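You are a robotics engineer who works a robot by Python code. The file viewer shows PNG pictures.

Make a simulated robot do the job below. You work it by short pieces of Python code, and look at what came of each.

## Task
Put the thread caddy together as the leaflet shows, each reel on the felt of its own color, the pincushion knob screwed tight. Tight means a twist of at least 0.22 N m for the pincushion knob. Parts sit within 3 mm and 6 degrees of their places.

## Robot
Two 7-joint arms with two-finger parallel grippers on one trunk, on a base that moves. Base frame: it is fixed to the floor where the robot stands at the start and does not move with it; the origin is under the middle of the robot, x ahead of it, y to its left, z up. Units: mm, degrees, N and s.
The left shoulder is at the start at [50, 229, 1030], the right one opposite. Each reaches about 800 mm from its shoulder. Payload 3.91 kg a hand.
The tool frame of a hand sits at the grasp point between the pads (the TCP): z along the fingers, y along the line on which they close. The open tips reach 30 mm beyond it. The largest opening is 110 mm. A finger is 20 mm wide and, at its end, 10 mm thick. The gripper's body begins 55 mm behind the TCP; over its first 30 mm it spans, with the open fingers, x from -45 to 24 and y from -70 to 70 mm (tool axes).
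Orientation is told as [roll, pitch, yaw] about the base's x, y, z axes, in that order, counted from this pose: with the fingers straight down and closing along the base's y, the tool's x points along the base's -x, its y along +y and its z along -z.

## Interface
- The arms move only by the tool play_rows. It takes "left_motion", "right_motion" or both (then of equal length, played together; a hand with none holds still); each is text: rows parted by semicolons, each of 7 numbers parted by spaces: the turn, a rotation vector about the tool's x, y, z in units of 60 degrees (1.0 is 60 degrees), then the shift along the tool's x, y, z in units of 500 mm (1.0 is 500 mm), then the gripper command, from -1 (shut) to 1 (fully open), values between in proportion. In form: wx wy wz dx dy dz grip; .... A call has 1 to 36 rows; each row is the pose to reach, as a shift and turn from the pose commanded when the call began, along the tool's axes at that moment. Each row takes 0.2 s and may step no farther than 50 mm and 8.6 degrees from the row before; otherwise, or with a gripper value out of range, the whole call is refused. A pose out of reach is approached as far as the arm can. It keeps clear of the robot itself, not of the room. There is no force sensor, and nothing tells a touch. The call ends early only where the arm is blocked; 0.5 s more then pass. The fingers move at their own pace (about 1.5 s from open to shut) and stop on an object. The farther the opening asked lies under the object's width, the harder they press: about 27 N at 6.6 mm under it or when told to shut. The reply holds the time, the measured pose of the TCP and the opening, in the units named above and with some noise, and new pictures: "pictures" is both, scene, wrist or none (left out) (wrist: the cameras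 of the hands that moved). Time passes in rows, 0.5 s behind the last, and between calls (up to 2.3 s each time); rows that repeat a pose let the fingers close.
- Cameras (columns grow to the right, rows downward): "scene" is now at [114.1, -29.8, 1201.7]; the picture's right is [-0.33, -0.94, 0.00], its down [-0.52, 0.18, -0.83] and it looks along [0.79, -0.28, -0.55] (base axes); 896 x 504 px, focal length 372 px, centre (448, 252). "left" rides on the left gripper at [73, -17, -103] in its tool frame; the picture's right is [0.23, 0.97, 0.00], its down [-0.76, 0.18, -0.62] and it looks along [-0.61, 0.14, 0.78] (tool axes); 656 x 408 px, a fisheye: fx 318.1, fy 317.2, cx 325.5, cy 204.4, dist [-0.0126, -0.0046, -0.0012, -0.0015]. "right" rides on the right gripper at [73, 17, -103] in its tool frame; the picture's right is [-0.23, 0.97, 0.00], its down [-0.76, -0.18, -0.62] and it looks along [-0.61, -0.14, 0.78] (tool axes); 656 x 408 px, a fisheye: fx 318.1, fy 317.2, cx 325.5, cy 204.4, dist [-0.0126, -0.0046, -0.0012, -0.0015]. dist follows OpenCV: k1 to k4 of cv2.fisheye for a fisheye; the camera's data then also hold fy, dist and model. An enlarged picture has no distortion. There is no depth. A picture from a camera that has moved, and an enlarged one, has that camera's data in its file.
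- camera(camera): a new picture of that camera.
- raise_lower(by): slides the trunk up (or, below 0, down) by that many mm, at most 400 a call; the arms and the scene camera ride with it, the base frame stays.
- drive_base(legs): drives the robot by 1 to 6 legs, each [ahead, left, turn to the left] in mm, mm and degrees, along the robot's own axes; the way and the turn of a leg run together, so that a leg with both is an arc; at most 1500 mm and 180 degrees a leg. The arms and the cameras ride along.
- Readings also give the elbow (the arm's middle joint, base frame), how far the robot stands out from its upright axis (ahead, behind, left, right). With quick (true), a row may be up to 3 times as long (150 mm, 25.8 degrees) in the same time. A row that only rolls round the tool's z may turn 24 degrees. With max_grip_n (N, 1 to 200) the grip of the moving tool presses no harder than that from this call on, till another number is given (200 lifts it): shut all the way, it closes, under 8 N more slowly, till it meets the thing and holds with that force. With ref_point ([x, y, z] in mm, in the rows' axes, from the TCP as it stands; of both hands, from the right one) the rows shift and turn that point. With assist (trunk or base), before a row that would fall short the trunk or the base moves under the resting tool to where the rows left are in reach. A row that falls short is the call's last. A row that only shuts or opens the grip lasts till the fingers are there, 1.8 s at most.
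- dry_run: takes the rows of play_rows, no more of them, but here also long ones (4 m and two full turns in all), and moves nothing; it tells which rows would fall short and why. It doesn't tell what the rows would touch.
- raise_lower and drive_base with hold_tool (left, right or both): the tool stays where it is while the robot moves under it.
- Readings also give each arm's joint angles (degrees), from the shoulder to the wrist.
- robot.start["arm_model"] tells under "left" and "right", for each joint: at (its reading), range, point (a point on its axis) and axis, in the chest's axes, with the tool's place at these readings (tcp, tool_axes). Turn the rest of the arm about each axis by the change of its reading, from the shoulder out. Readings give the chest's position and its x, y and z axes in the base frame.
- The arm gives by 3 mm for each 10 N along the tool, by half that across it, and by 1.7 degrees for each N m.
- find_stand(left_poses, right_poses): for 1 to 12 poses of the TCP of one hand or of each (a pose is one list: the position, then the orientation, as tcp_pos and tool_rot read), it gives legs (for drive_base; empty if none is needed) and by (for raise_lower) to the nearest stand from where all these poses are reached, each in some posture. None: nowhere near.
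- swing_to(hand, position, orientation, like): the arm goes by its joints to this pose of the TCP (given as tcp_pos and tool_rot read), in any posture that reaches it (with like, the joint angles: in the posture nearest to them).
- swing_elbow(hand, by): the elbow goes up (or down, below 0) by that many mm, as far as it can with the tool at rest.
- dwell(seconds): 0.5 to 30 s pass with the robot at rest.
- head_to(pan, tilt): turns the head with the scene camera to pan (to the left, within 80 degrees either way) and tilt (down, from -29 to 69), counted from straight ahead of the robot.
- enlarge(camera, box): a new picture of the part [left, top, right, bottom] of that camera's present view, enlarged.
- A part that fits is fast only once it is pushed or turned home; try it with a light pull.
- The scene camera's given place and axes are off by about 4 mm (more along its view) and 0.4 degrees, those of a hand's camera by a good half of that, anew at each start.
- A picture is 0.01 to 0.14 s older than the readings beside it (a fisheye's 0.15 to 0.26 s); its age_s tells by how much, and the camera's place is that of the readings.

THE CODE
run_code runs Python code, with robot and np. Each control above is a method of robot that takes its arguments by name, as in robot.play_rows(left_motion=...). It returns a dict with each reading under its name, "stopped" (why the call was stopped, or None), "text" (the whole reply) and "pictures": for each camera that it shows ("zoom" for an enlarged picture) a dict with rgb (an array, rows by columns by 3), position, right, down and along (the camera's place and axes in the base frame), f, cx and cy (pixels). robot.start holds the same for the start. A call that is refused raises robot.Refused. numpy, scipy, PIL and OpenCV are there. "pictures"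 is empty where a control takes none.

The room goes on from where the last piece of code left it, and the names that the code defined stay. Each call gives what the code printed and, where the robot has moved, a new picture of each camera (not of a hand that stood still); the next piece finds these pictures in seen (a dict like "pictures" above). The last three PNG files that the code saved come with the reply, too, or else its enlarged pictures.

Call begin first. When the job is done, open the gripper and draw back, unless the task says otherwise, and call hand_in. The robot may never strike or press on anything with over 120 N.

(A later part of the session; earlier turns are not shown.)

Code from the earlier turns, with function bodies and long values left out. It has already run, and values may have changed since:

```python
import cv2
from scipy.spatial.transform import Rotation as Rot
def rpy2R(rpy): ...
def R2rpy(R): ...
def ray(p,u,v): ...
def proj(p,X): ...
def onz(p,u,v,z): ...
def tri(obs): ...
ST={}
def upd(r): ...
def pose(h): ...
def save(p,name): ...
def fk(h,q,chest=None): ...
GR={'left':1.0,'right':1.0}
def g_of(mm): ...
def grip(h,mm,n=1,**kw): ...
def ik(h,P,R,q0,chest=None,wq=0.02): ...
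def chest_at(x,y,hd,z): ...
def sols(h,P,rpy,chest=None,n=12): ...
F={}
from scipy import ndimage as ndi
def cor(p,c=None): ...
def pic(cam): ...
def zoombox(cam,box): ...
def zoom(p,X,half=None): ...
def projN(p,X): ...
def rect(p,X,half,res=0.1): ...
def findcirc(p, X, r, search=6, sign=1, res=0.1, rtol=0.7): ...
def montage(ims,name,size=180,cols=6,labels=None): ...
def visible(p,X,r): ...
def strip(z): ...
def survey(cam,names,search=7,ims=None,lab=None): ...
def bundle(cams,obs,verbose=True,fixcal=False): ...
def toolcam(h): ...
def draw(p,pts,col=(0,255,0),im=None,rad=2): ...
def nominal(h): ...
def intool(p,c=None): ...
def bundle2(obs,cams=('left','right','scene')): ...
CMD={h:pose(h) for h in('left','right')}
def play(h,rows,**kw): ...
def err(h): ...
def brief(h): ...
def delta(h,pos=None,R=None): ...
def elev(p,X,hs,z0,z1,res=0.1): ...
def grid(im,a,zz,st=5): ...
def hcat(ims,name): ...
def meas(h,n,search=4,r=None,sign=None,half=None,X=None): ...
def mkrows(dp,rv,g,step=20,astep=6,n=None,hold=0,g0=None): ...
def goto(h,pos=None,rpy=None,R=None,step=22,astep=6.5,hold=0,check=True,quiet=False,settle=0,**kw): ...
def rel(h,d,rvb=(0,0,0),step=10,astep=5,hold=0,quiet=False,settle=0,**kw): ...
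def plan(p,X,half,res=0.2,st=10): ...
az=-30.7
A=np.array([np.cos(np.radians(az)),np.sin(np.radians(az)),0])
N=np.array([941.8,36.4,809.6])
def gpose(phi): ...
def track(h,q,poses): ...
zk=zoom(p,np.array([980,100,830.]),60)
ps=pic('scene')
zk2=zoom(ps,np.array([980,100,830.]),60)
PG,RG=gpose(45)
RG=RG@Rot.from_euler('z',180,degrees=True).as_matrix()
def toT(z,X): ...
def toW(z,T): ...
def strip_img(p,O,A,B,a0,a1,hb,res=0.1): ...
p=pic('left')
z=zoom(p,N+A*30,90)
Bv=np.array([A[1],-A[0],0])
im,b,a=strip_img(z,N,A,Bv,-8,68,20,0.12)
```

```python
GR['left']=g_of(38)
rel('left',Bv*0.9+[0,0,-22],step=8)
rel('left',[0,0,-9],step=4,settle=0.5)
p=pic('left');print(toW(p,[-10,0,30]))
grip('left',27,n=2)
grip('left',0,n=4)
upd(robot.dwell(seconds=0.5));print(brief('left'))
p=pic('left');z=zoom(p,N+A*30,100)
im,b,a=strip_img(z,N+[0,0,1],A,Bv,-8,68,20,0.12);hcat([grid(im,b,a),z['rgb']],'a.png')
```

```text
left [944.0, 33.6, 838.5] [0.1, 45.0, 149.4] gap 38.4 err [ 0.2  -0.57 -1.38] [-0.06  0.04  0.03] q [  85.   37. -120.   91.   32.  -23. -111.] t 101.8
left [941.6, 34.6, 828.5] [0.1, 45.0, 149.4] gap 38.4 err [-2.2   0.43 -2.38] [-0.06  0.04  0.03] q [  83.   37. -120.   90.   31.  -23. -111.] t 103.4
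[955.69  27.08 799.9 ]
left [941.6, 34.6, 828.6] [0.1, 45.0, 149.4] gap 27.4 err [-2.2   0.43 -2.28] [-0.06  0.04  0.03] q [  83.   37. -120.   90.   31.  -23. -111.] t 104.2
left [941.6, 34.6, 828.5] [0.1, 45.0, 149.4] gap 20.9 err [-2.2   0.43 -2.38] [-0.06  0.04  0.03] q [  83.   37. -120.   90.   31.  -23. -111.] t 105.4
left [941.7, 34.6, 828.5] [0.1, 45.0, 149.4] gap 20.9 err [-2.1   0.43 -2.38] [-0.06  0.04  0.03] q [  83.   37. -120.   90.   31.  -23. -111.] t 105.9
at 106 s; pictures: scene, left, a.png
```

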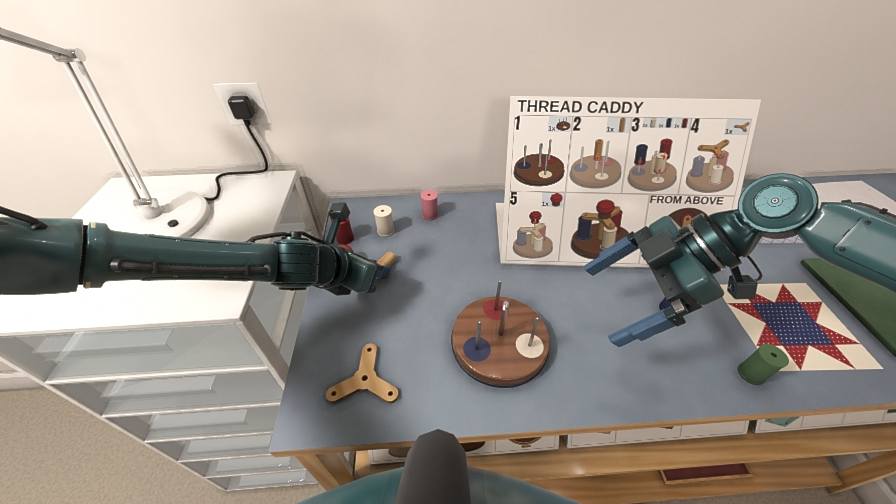

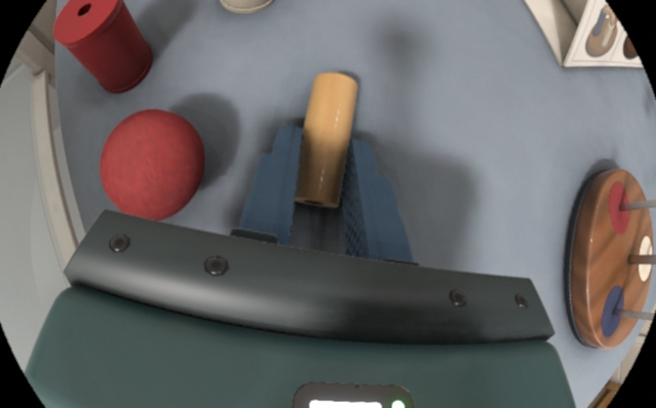

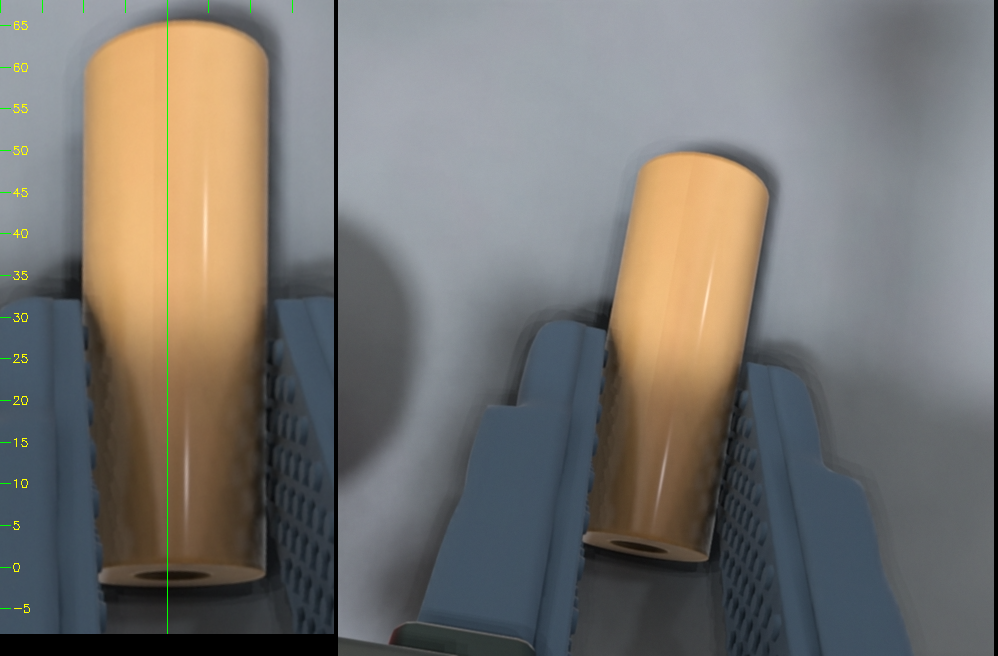

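```python
Ttop=toT(z,N+[0,0,1]-A*1+Bv*1.0);Tbot=toT(z,N+[0,0,1]+A*59.5+Bv*1.0);print(Ttop,Tbot)
Ttop[1]=Tbot[1]=0
rel('left',[0,0,20],step=6)
goto('left',[900,30,960],R=RG,step=20)
goto('left',[850,20,1000],[0,10,-150])
goto('left',[820,-30,1000],[0,-20,-80])
goto('left',[790,-100,990],[0,-45,-20],settle=0.5)
P,R=CMD['left'];print(P+R@Ttop,P+R@Tbot)
```

```text
[-14.95   0.07   9.92] [27.83  0.12 52.69]
left [946.0, 34.8, 849.0] [0.0, 45.0, 149.3] gap 20.9 err [ 2.2   0.63 -1.88] [0. 0. 0.] q [  87.   37. -121.   92.   34.  -23. -112.] t 107.4
left [900.9, 29.1, 960.1] [0.1, 45.0, 149.3] gap 20.9 err [ 0.9 -0.9  0.1] [-0.06  0.04 -0.07] q [ 105.   45. -124.  112.   47.  -33. -115.] t 109.6
left [850.8, 19.6, 998.5] [0.0, 10.0, -150.1] gap 20.9 err [ 0.8 -0.4 -1.5] [ 0.  -0.  -0.1] q [ 111.   28. -114.  101.   96.  -75.  -82.] t 112.8
left [821.6, -29.5, 998.3] [-0.3, -20.0, -80.2] gap 20.9 err [ 1.6  0.5 -1.7] [-0.05  0.28 -0.3 ] q [ 108.   36. -112.  106.  108.  -56.  -17.] t 116.3
left [791.8, -100.3, 988.9] [-0.5, -45.0, -20.1] gap 20.9 err [ 1.8 -0.3 -1.1] [-0.33  0.12 -0.45] q [ 102.   22. -111.  127.   41.  -71.  100.] t 119.9
[ 806.53 -106.01  993.56] [ 806.52 -106.01  933.06]
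at 120 s; pictures: scene, left
```

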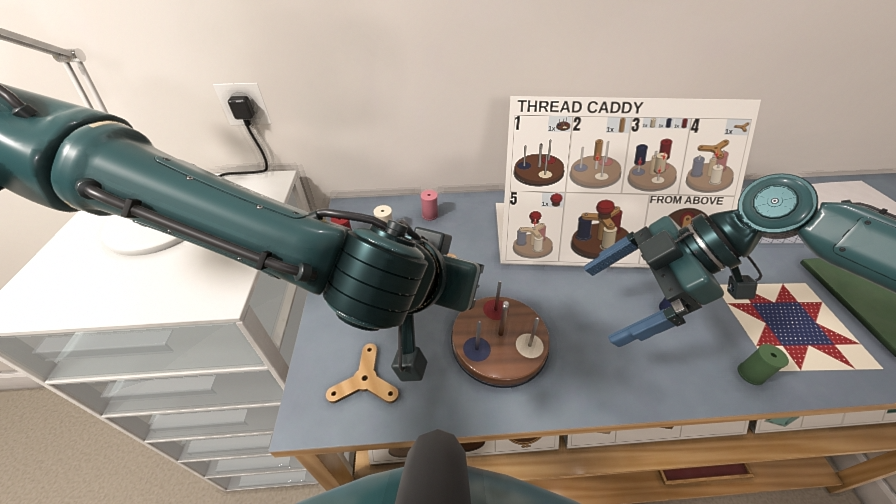

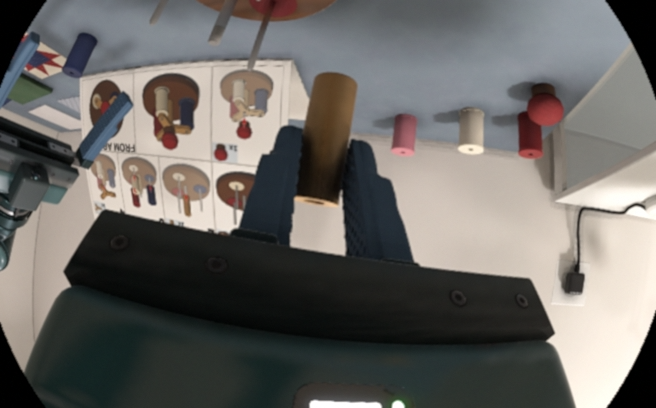

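```python
def edges(im,a,zz,z0,z1,r,search=3.5,c0=0,rt=0.6):
    k=(zz>=z0)&(zz<=z1);g=ndi.gaussian_filter(np.log(im[k].astype(float)+15),(2,1.2,0))
    d=np.median(np.linalg.norm(np.gradient(g,axis=1),axis=-1),axis=0);res=a[1]-a[0];best=(-1,0,0)
    for c in np.arange(c0-search,c0+search,res/2):
        for rr in np.arange(r-rt,r+rt+1e-6,res/2):
            s=np.sqrt(np.interp(c-rr,a,d))+np.sqrt(np.interp(c+rr,a,d))
            if s>best[0]: best=(s,c,rr)
    return best[1],best[2]
def align(cams,X,rp,zp,ro,zos,z0,z1,hs=20,name='a.png',half=60,res=0.08):
    ims=[];Aa=[];bb=[];tl=[]
    for cam in cams:
        p=pic(cam);Xc=np.array([X[0],X[1],(z0+z1)/2]);dist=np.linalg.norm(Xc-p['position'])
        z=zoom(p,Xc,None if cam=='scene' else int(np.clip(p['f']*(z1-z0)*0.62/dist,45,140)))
        im,s,a,zz=elev(z,X,hs,z0,z1,res)
        cp,r1=edges(im,a,zz,*zp,rp,2.0,rt=0.3);co=[edges(im,a,zz,*zo,ro,4,rt=0.45) for zo in zos]
        v=grid(im,a,zz)
        for (c,r),zr,col in [((cp,r1),zp,(255,0,0))]+[(c,zo,(0,255,255)) for c,zo in zip(co,zos)]:
            for e in(c-r,c+r): u=int(round((e-a[0])/res));cv2.line(v,(u,int((z1-zr[0])/res)),(u,int((z1-zr[1])/res)),col,1)
        ims.append(v);print(cam,'s',s[:2],'pin %.2f r %.2f'%(cp,r1),'part',np.round(co,2).tolist())
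        Aa.append(s[:2]);bb.append(co[0][0]-cp)
        if len(co)>1: tl.append(np.degrees((co[-1][0]-co[0][0])/(np.mean(zos[-1])-np.mean(zos[0]))))
    hcat(ims,name)
    off=np.linalg.lstsq(np.array(Aa),np.array(bb),rcond=None)[0];print('part minus pin',off)
    if tl: print('lean of top toward x,y (deg)',np.linalg.lstsq(np.array(Aa),np.array(tl),rcond=None)[0])
    return off
Rf=rpy2R([0,-45,-20])
goto('left',np.array([*F['C'][:2],930])-Rf@Tbot,R=Rf,step=15)
goto('left',np.array([*F['C'][:2],912])-Rf@Tbot,R=Rf,step=6,settle=0.8)
off=align(['left','right'],F['C'],4,(880,890),11,[(916,922),(932,938)],878,945)
```

```text
left [790.6, -180.5, 985.6] [-0.3, -44.9, -20.1] gap 20.9 err [-0.2   0.64 -1.34] [-0.17  0.17 -0.31] q [  99.    7. -108.  115.   44.  -74.  102.] t 121.8
left [792.0, -181.7, 967.8] [-0.4, -45.1, -20.0] gap 20.9 err [ 1.2  -0.56 -1.14] [-0.3   0.   -0.28] q [  97.    6. -110.  114.   41.  -74.  102.] t 123.9
left s [-0.24 -0.97] pin 0.68 r 3.98 part [[0.04, 10.67], [0.16, 10.79]]
right s [ 1.  -0.1] pin 0.56 r 3.86 part [[1.36, 10.71], [1.32, 10.83]]
part minus pin [0.85 0.45]
lean of top toward x,y (deg) [-0.18 -0.4 ]
at 124 s; pictures: scene, left, a.png
```

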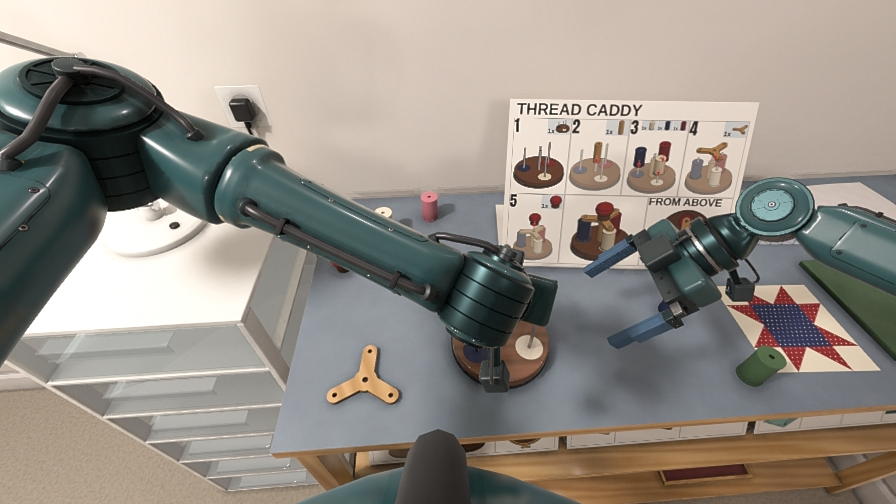

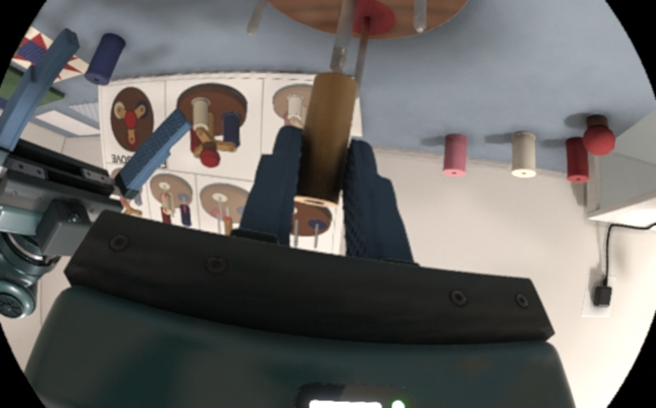

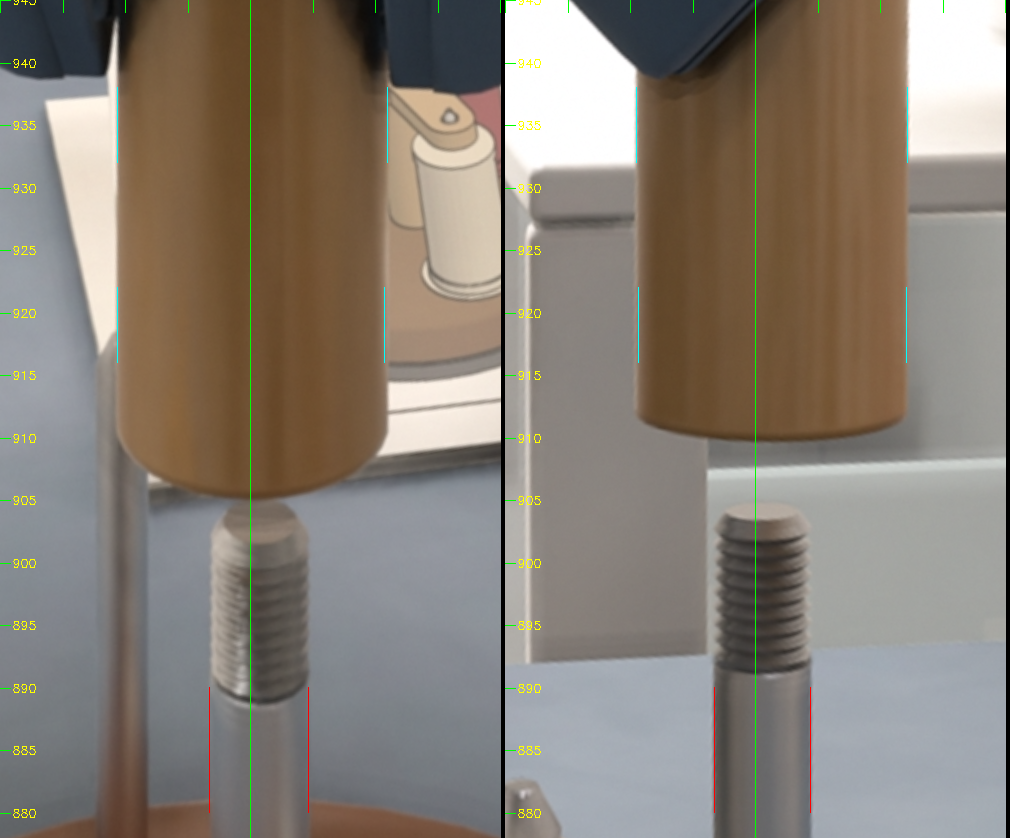

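```python
rel('left',[-0.85,-0.35,-5],step=3,settle=0.6)
off=align(['left','right'],F['C'],4,(878,887),11,[(912,918),(926,932)],876,940)
```

```text
left [791.1, -180.1, 963.9] [-0.4, -45.0, -20.1] gap 20.9 err [ 1.15  1.39 -0.04] [-0.27  0.1  -0.38] q [  96.    6. -110.  114.   40.  -74.  103.] t 125.6
left s [-0.24 -0.97] pin -0.24 r 3.90 part [[0.08, 10.87], [0.32, 10.95]]
right s [ 1.  -0.1] pin 0.56 r 3.86 part [[0.48, 10.71], [0.52, 10.71]]
part minus pin [-0.11 -0.3 ]
lean of top toward x,y (deg) [ 0.07 -1.03]
at 126 s; pictures: scene, left, a.png
```

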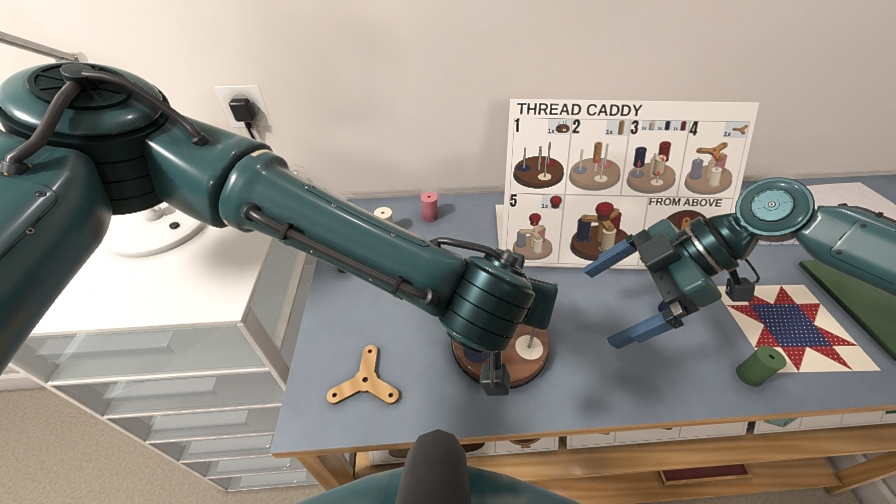

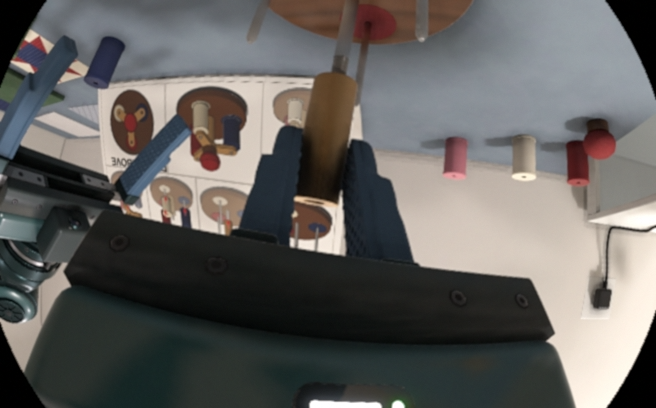

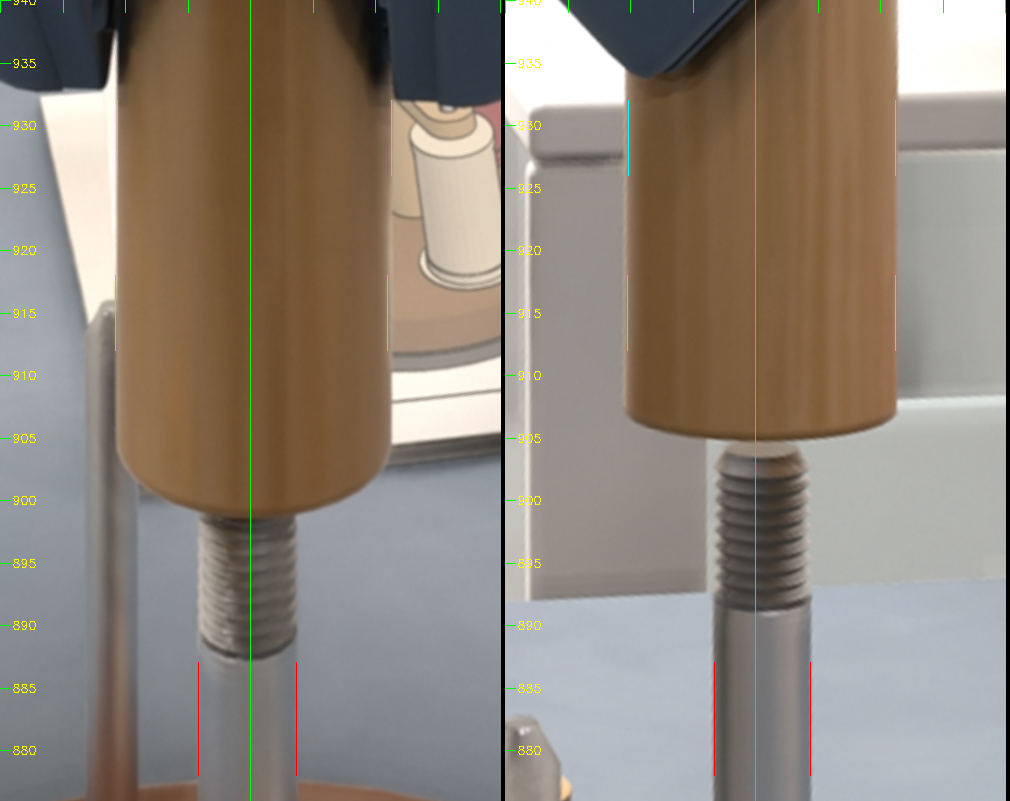

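```python
rel('left',[0.15,0.4,0],quiet=True)
rel('left',[0,0,-8],step=2)
rel('left',[0,0,-14],step=4,settle=0.5)
off=align(['left','right'],F['C'],4,(858,866),11,[(888,894),(904,910)],855,920)
```

```text
left [790.9, -181.1, 956.2] [-0.4, -45.0, -20.1] gap 20.9 err [ 0.8  -0.01  0.26] [-0.27  0.1  -0.38] q [  95.    6. -111.  114.   39.  -73.  103.] t 127.6
left [790.2, -181.2, 940.3] [-0.3, -45.0, -20.1] gap 20.9 err [ 0.1  -0.11 -1.64] [-0.2   0.07 -0.31] q [  94.    5. -113.  112.   37.  -73.  105.] t 129.6
left s [-0.23 -0.97] pin 0.40 r 3.70 part [[1.16, 10.99], [1.04, 10.87]]
right s [ 1.  -0.1] pin 0.60 r 3.90 part [[0.16, 10.87], [0.32, 10.79]]
part minus pin [-0.51 -0.66]
lean of top toward x,y (deg) [0.6 0.3]
at 130 s; pictures: scene, left, a.png
```

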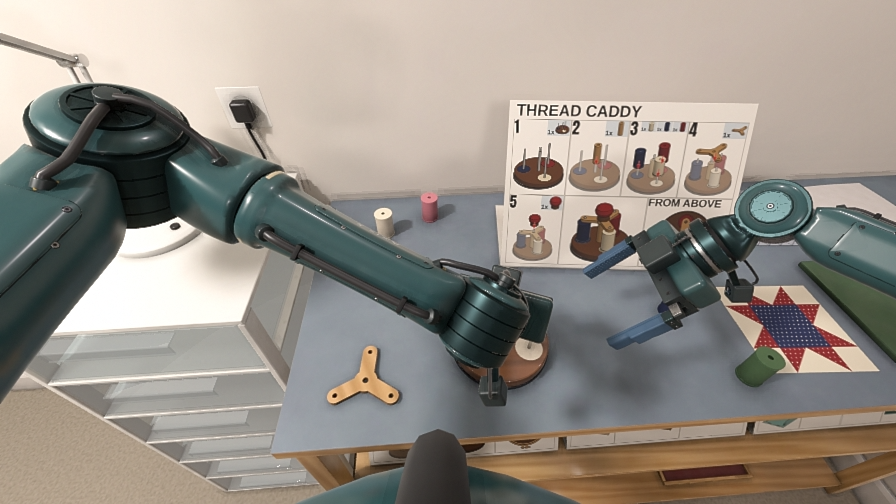

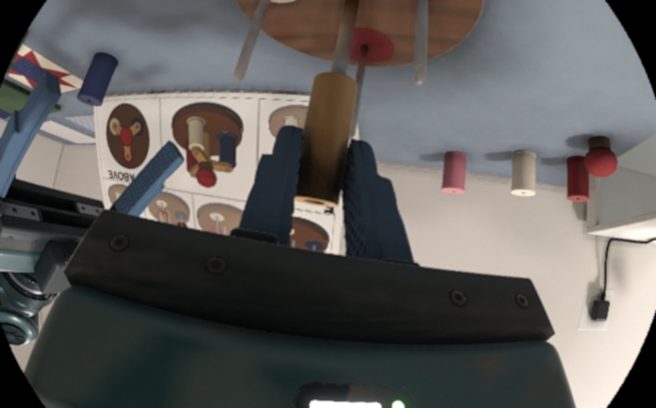

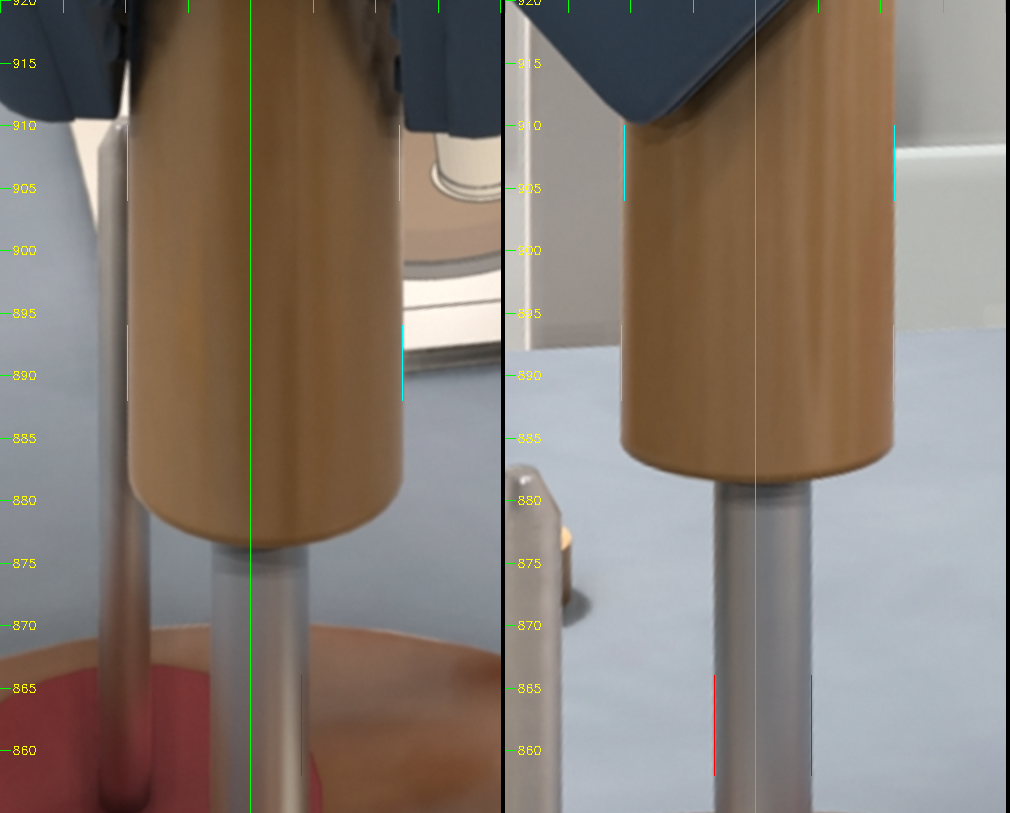

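```python
def about(h,Tref,d,rvb,step=5,astep=2,settle=0,dry=False,quiet=False,**kw):
    p,Rc=CMD[h]
    rows=mkrows(Rc.T@np.array(d,float),Rc.T@np.array(rvb,float),GR[h],step,astep)
    rp=[float(x) for x in Tref]
    if dry:
        print(robot.dry_run(**{h+'_motion':rows},ref_point=rp)['text']);return
    r=play(h,rows,ref_point=rp,**kw)
    if settle: upd(robot.dwell(seconds=settle))
    if not quiet: print(brief(h))
P,R=CMD['left'];Rn=Rot.from_euler('z',22,degrees=True).as_matrix()@R
print(track('left',ST['left_joint angles'],[(P+R@Tbot-Rn@Tbot,Rn),(P+R@Tbot-Rn@Tbot-[0,0,60],Rn)]))
try: about('left',Tbot,[0.4,0.4,-60],[0,0,22],dry=True)
except Exception as ex: print(ex)
```

```text
[(array([  90.,   -5., -109.,  103.,   44.,  -91.,  118.]), np.float64(0.0), 18, array([ 729.,   82., 1173.])), (array([  84.,   -7., -116.,   99.,   38.,  -87.,  121.]), np.float64(0.0), 16, array([ 724.,   73., 1139.]))]
every row is in reach
at 130 s; pictures: scene
```

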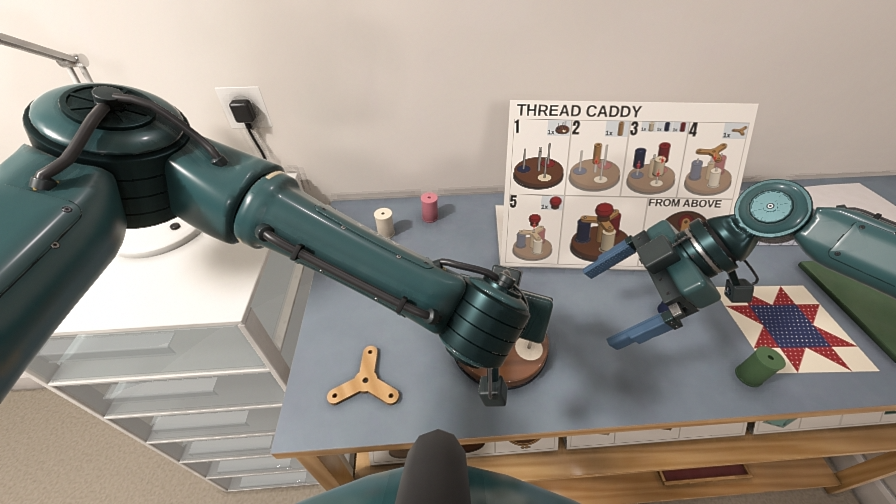

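```python
about('left',Tbot,[0.4,0.4,0],[0,0,22],astep=1.5)
rel('left',[0,0,-25],step=4,settle=0.5)
off=align(['left','right'],F['C'],4,(838,846),11,[(864,870),(878,884)],825,895)
```

```text
left [789.7, -186.6, 943.0] [0.1, -44.8, 1.7] gap 20.9 err [0.25 0.72 1.06] [ 0.06  0.2  -0.23] q [  89.   -4. -108.  103.   43.  -91.  117.] t 133.7
left [790.2, -187.9, 917.1] [0.0, -44.7, 1.9] gap 20.9 err [ 0.75 -0.58  0.16] [-0.01  0.3  -0.1 ] q [  88.   -5. -112.  102.   42.  -89.  118.] t 136.3
left s [ 0.15 -0.99] pin 0.64 r 3.70 part [[0.44, 10.91], [0.36, 10.75]]
right s [ 1.  -0.1] pin 0.48 r 3.90 part [[0.36, 10.83], [0.44, 10.83]]
part minus pin [-0.1   0.19]
lean of top toward x,y (deg) [0.37 0.39]
at 136 s; pictures: scene, left, a.png
```

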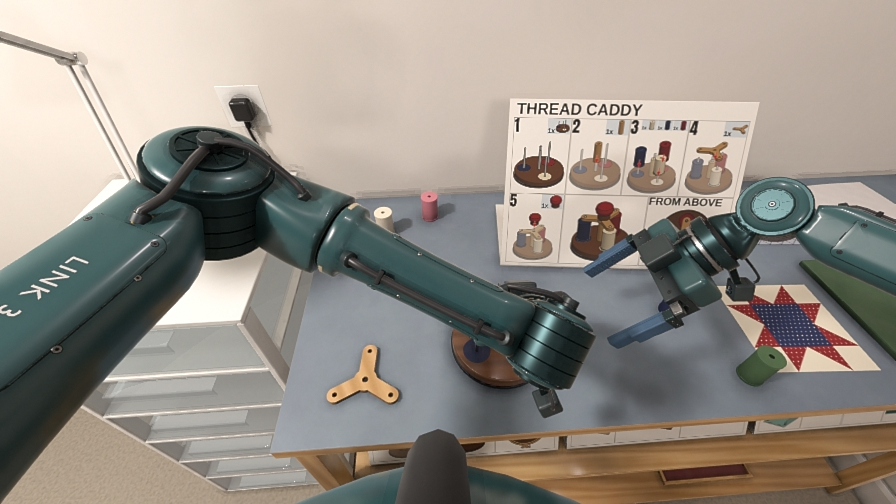

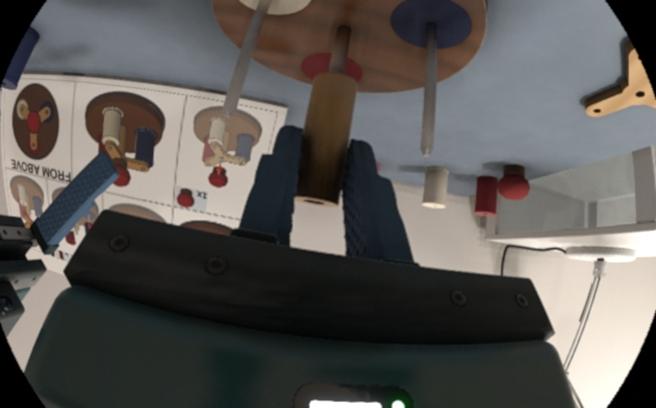

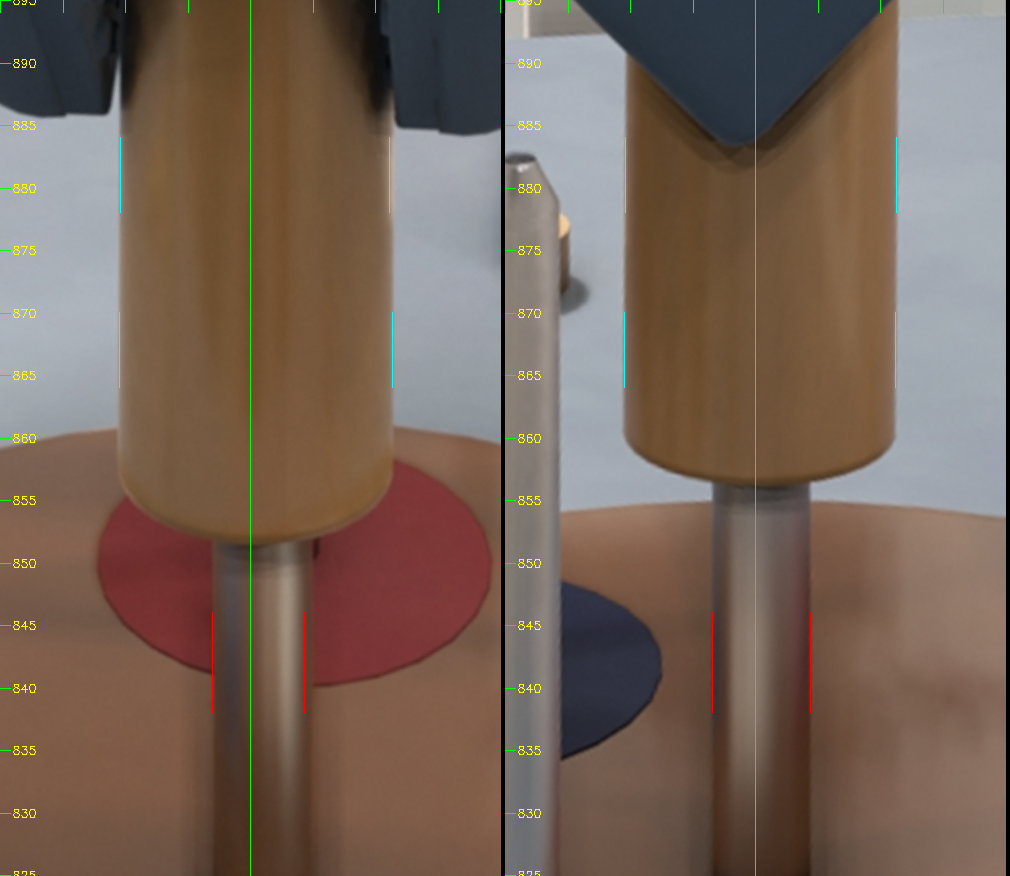

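```python
rel('left',[0.1,-0.4,-28],step=4)
rel('left',[0,0,-7],step=2,settle=0.5)
grip('left',30,n=3)
p=pic('right');z=zoom(p,F['C']+[0,0,40],75);im,s,a,zz=elev(z,F['C'],45,810,915,0.15);hcat([grid(im,a,zz)],'a.png')
```

```text
left [790.0, -188.6, 887.9] [0.0, -44.7, 1.9] gap 20.9 err [ 0.45 -0.88 -1.04] [-0.01  0.3  -0.1 ] q [  84.   -6. -114.   99.   39.  -88.  120.] t 138.5
left [790.2, -186.7, 882.5] [0.0, -44.8, 1.7] gap 20.9 err [0.65 1.02 0.56] [-0.01  0.2  -0.3 ] q [  84.   -6. -115.   99.   38.  -87.  120.] t 140.5
left [790.7, -185.6, 881.8] [0.0, -44.8, 1.7] gap 29.8 err [ 1.15  2.12 -0.14] [-0.01  0.2  -0.3 ] q [  84.   -6. -115.   99.   38.  -87.  120.] t 141.4
at 141 s; pictures: scene, left, a.png
```

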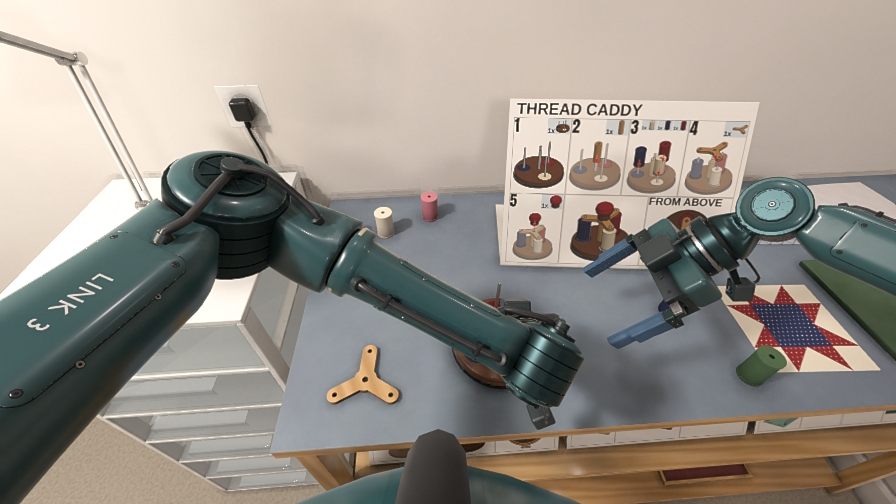

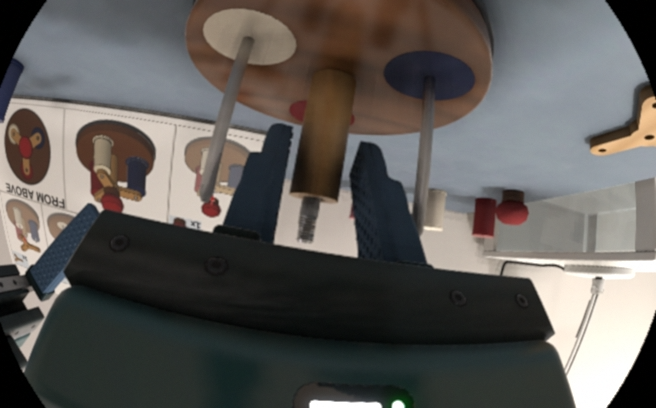

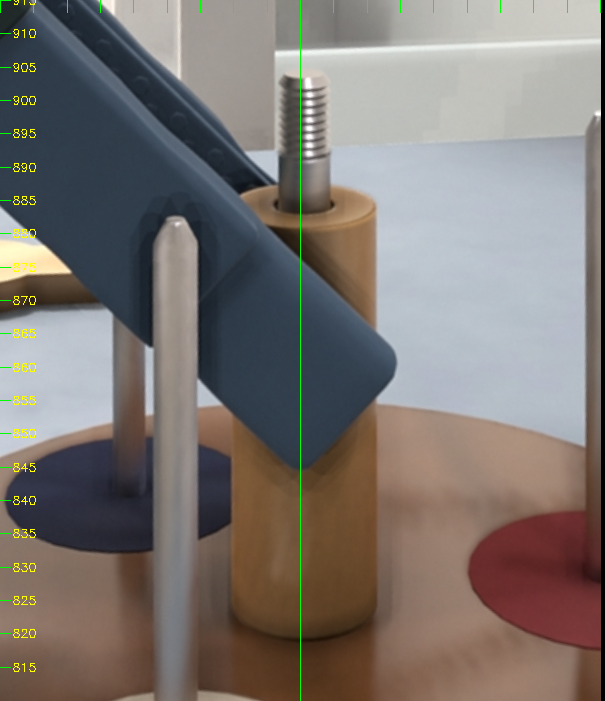

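```python
rel('left',[0,0,85],step=10)
goto('left',[830,-60,980],[0,-30,-10])
def tfr(tilt):
    d=np.array([np.sin(np.radians(tilt)),0,np.cos(np.radians(tilt))]);return np.array([0,0,10.])-8*d,d
Tt,Td=tfr(30);Rg=rpy2R([0,-30,-10])
GR['left']=g_of(64)
PG=F['cream']-Rg@Tt;print(PG)
print(track('left',ST['left_joint angles'],[(PG+[-40,7,60],Rg),(PG,Rg)]))
goto('left',PG+[-45,8,70],R=Rg,settle=0.5)
c=meas('left','cream');p=pic('left');z=zoom(p,F['cream']-[0,0,28],70);im,s,a,zz=elev(z,F['cream'],28,785,875,0.12);hcat([grid(im,a,zz),c['vis']],'a.png')
print(edges(im,a,zz,815,840,18,3,rt=3))
```

```text
left [789.2, -186.8, 967.2] [0.1, -44.7, 1.7] gap 29.8 err [-0.35  0.92  0.26] [ 0.06  0.3  -0.23] q [  91.   -3. -105.  105.   46.  -93.  115.] t 144.1
left [831.6, -60.9, 977.8] [-0.4, -29.8, -9.9] gap 29.8 err [ 1.6 -0.9 -2.2] [-0.31  0.26 -0.1 ] q [  96.   27. -104.  115.   60.  -73.   85.] t 146.3
[1070.22   27.96  856.25]
[(array([  86.,   24., -104.,   67.,   72.,  -51.,   43.]), np.float64(0.0), 34, array([ 712.,  234., 1160.])), (array([  78.,   12., -101.,   41.,   78.,  -44.,   28.]), np.float64(0.0), 35, array([ 720.,  171., 1114.]))]
left [1027.0, 35.0, 924.2] [-0.3, -29.8, -9.8] gap 63.8 err [ 1.78 -0.96 -2.05] [-0.22  0.24  0.05] q [  86.   25. -101.   68.   71.  -53.   42.] t 150.0
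cream X [1074.97   26.51  855.59] tool [-8.22  0.55 82.84] r 3.71 err 0.02 sc 1.00
(np.float64(0.6600000000000303), np.float64(17.22000000000002))
at 150 s; pictures: scene, left, a.png
```

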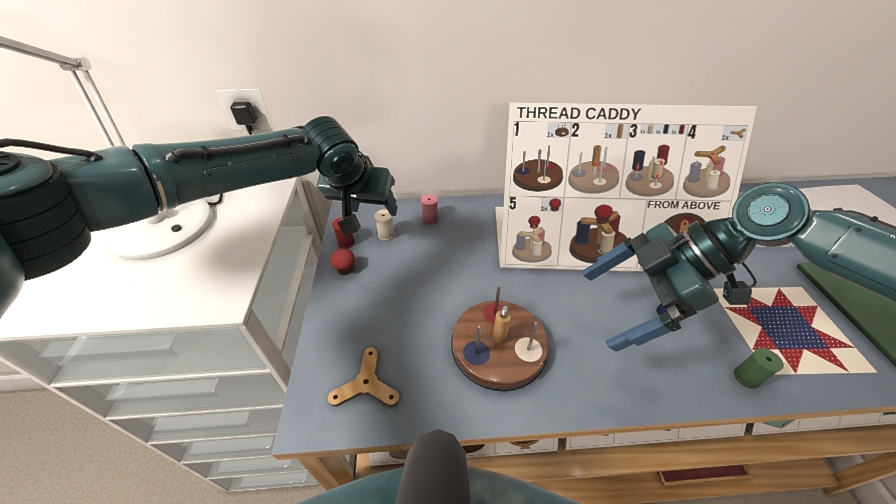

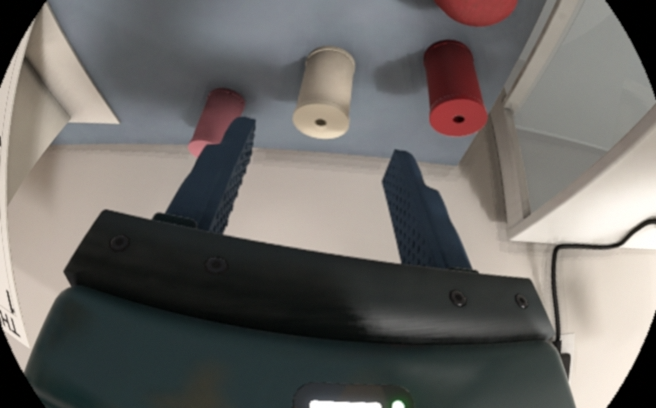

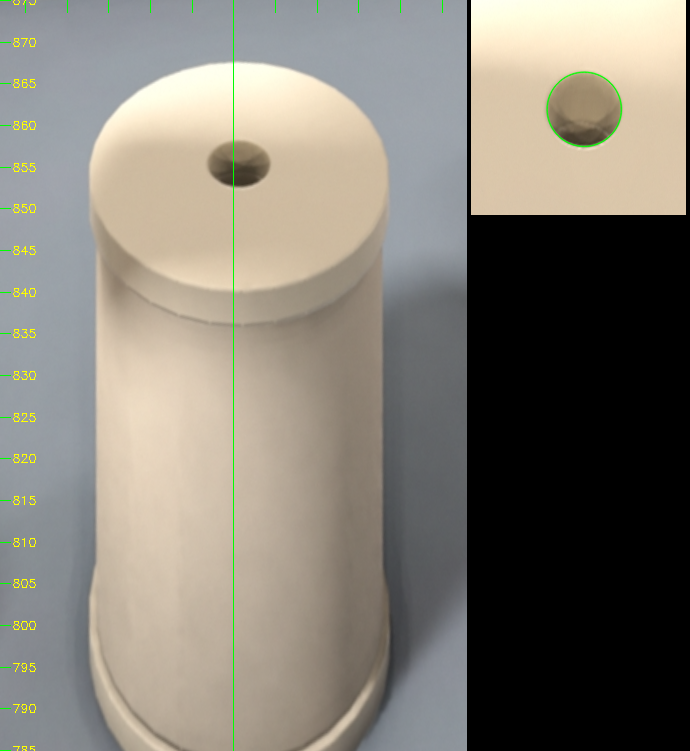

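```python
def relT(h,dT,**kw): return rel(h,CMD[h][1]@np.array(dT,float),**kw)
GR['left']=g_of(58)
relT('left',c['T']-Tt-[0,0,20],step=10)
relT('left',[0,0,20],step=5,settle=0.5)
c=meas('left','cream')
```

```text
left [1058.6, 29.8, 875.2] [0.0, -29.7, -10.0] gap 58.1 err [ 0.25 -0.87 -1.4 ] [0.05 0.3  0.  ] q [  81.   16. -102.   50.   76.  -46.   33.] t 152.1
left [1070.8, 28.7, 858.0] [-0.1, -29.7, -10.0] gap 58.1 err [ 2.6  -0.24 -1.28] [-0.03  0.31 -0.05] q [  78.   12. -101.   42.   78.  -45.   28.] t 154.0
cream X [1072.69   26.69  855.59] tool [-2.52 -0.63  2.21] r 3.66 err 0.00 sc 1.00
at 154 s; pictures: scene, left, 373_zoom.png
```

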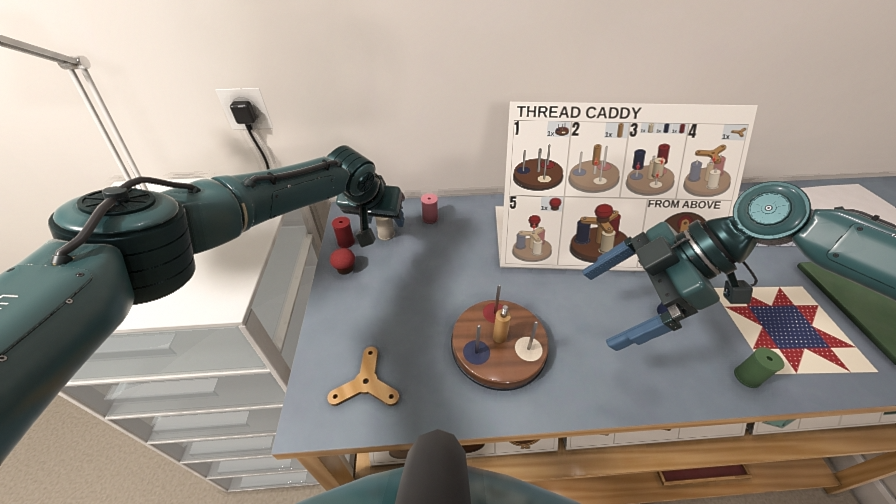

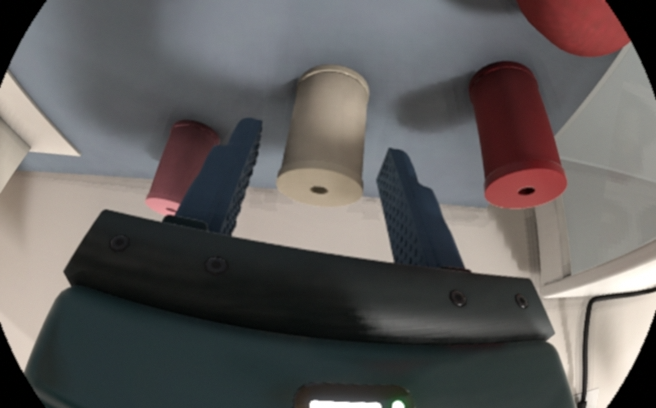

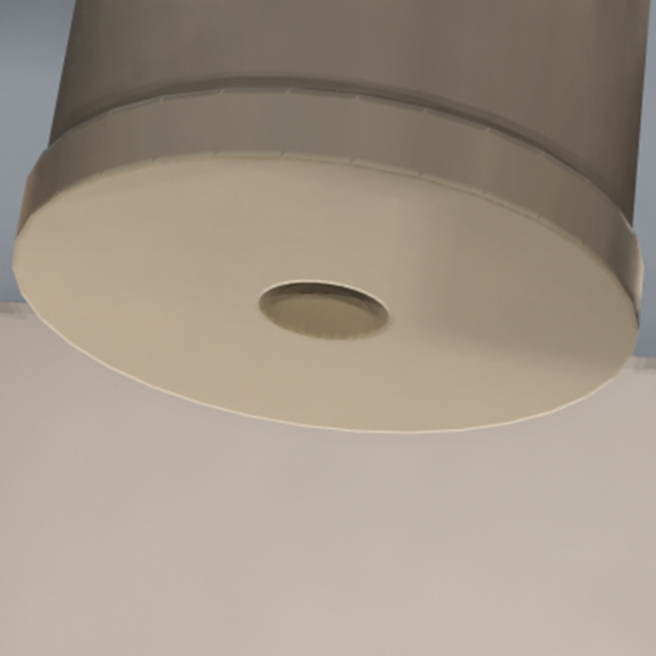

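```python
relT('left',[0,-0.4,0],quiet=True)
grip('left',41,n=2)
grip('left',0,n=4)
rel('left',[-3,0,25],step=6)
goto('left',[960,10,970],[0,-30,-30],settle=0)
Tb=Tt+56.2*Td
Rf=rpy2R([0,-30,-100])
print(track('left',ST['left_joint angles'],[(np.array([*F['feltC'][:2],930])-Rf@Tb,Rf),(np.array([*F['feltC'][:2],824])-Rf@Tb,Rf)]))
```

```text
left [1068.7, 29.0, 858.5] [-0.1, -29.7, -10.0] gap 40.7 err [ 0.57  0.46 -0.78] [-0.03  0.31 -0.05] q [  78.   12. -101.   42.   78.  -45.   28.] t 155.3
left [1068.7, 28.9, 858.6] [-0.1, -29.7, -10.0] gap 34.4 err [ 0.57  0.36 -0.68] [-0.03  0.31 -0.05] q [  78.   12. -101.   42.   78.  -45.   28.] t 156.5
left [1066.6, 28.0, 882.5] [-0.1, -29.7, -10.0] gap 34.4 err [ 1.47 -0.54 -1.78] [-0.03  0.31 -0.05] q [  81.   14. -103.   47.   79.  -47.   31.] t 158.4
left [961.0, 10.7, 969.6] [0.0, -29.9, -30.1] gap 34.4 err [ 1.   0.7 -0.4] [ 0.05  0.09 -0.1 ] q [  91.   34. -100.   88.   77.  -53.   30.] t 160.7
[(array([ 87.,  10., -92.,  89.,  99., -59., -24.]), np.float64(0.0), 33, array([ 728.,  160., 1167.])), (array([ 77.,   8., -99.,  83.,  92., -51., -29.]), np.float64(0.0), 31, array([ 721.,  150., 1111.]))]
at 161 s; pictures: scene, left
```

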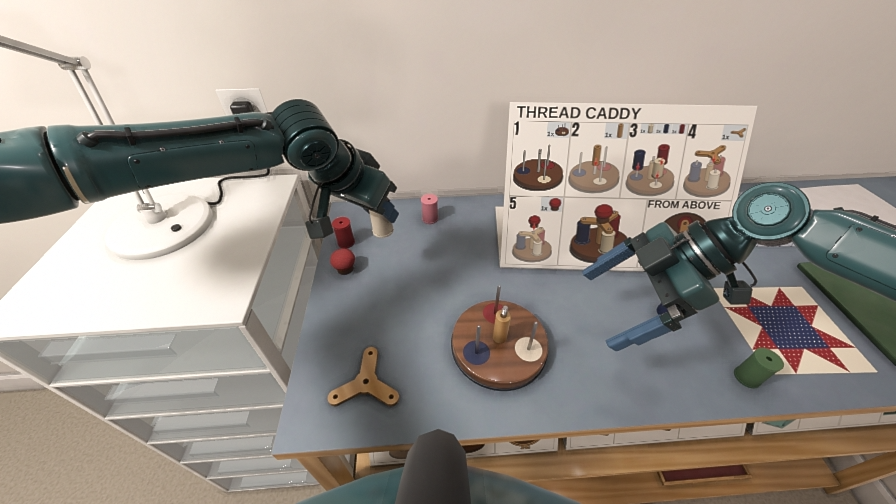

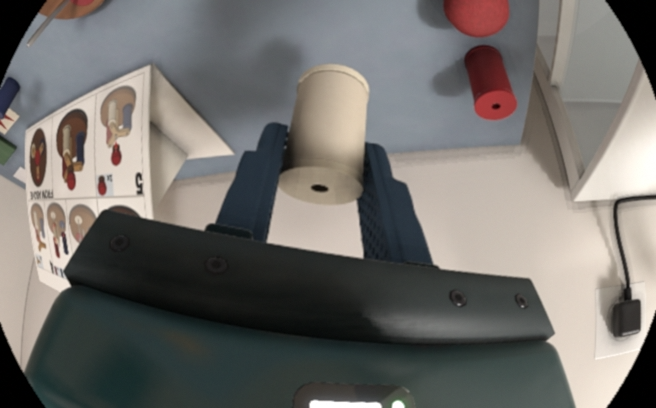

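```python
def over(h,X,zb,Rf,Tb,**kw): return goto(h,np.array([X[0],X[1],zb])-Rf@Tb,R=Rf,**kw)
goto('left',[850,-90,1000],[0,-30,-70])
over('left',F['feltC'],935,Rf,Tb)
over('left',F['feltC'],904,Rf,Tb,step=7,settle=0.6)
off=align(['left','right','scene'],F['feltC'],2.8,(862,872),17.2,[(912,918),(924,930)],855,935,hs=24,res=0.11)
```

```text
left [849.6, -91.1, 999.5] [-0.1, -30.2, -70.0] gap 34.4 err [-0.4 -1.1 -0.5] [-0.22  0.01 -0.05] q [ 91.  32. -94. 101.  90. -56.  -0.] t 163.2
left [788.3, -225.0, 992.1] [-0.2, -30.1, -99.8] gap 34.4 err [ 0.65 -0.62  0.24] [-0.07  0.19  0.1 ] q [ 86.  10. -90.  89.  98. -62. -24.] t 165.6
left [789.4, -223.3, 958.2] [-0.2, -30.1, -99.7] gap 34.4 err [ 1.75  1.08 -2.66] [-0.07  0.19  0.2 ] q [ 85.  10. -95.  88.  98. -56. -25.] t 167.9
left s [-1.    0.03] pin 1.30 r 2.72 part [[1.33, 17.19], [1.61, 17.57]]
right s [ 1.   -0.02] pin 0.69 r 2.77 part [[0.56, 17.19], [0.62, 17.24]]
scene s [-0.38 -0.92] pin 0.03 r 2.72 part [[1.99, 17.52], [1.77, 16.86]]
part minus pin [-0.14 -2.06]
lean of top toward x,y (deg) [-0.49  1.35]
at 168 s; pictures: scene, left, a.png
```

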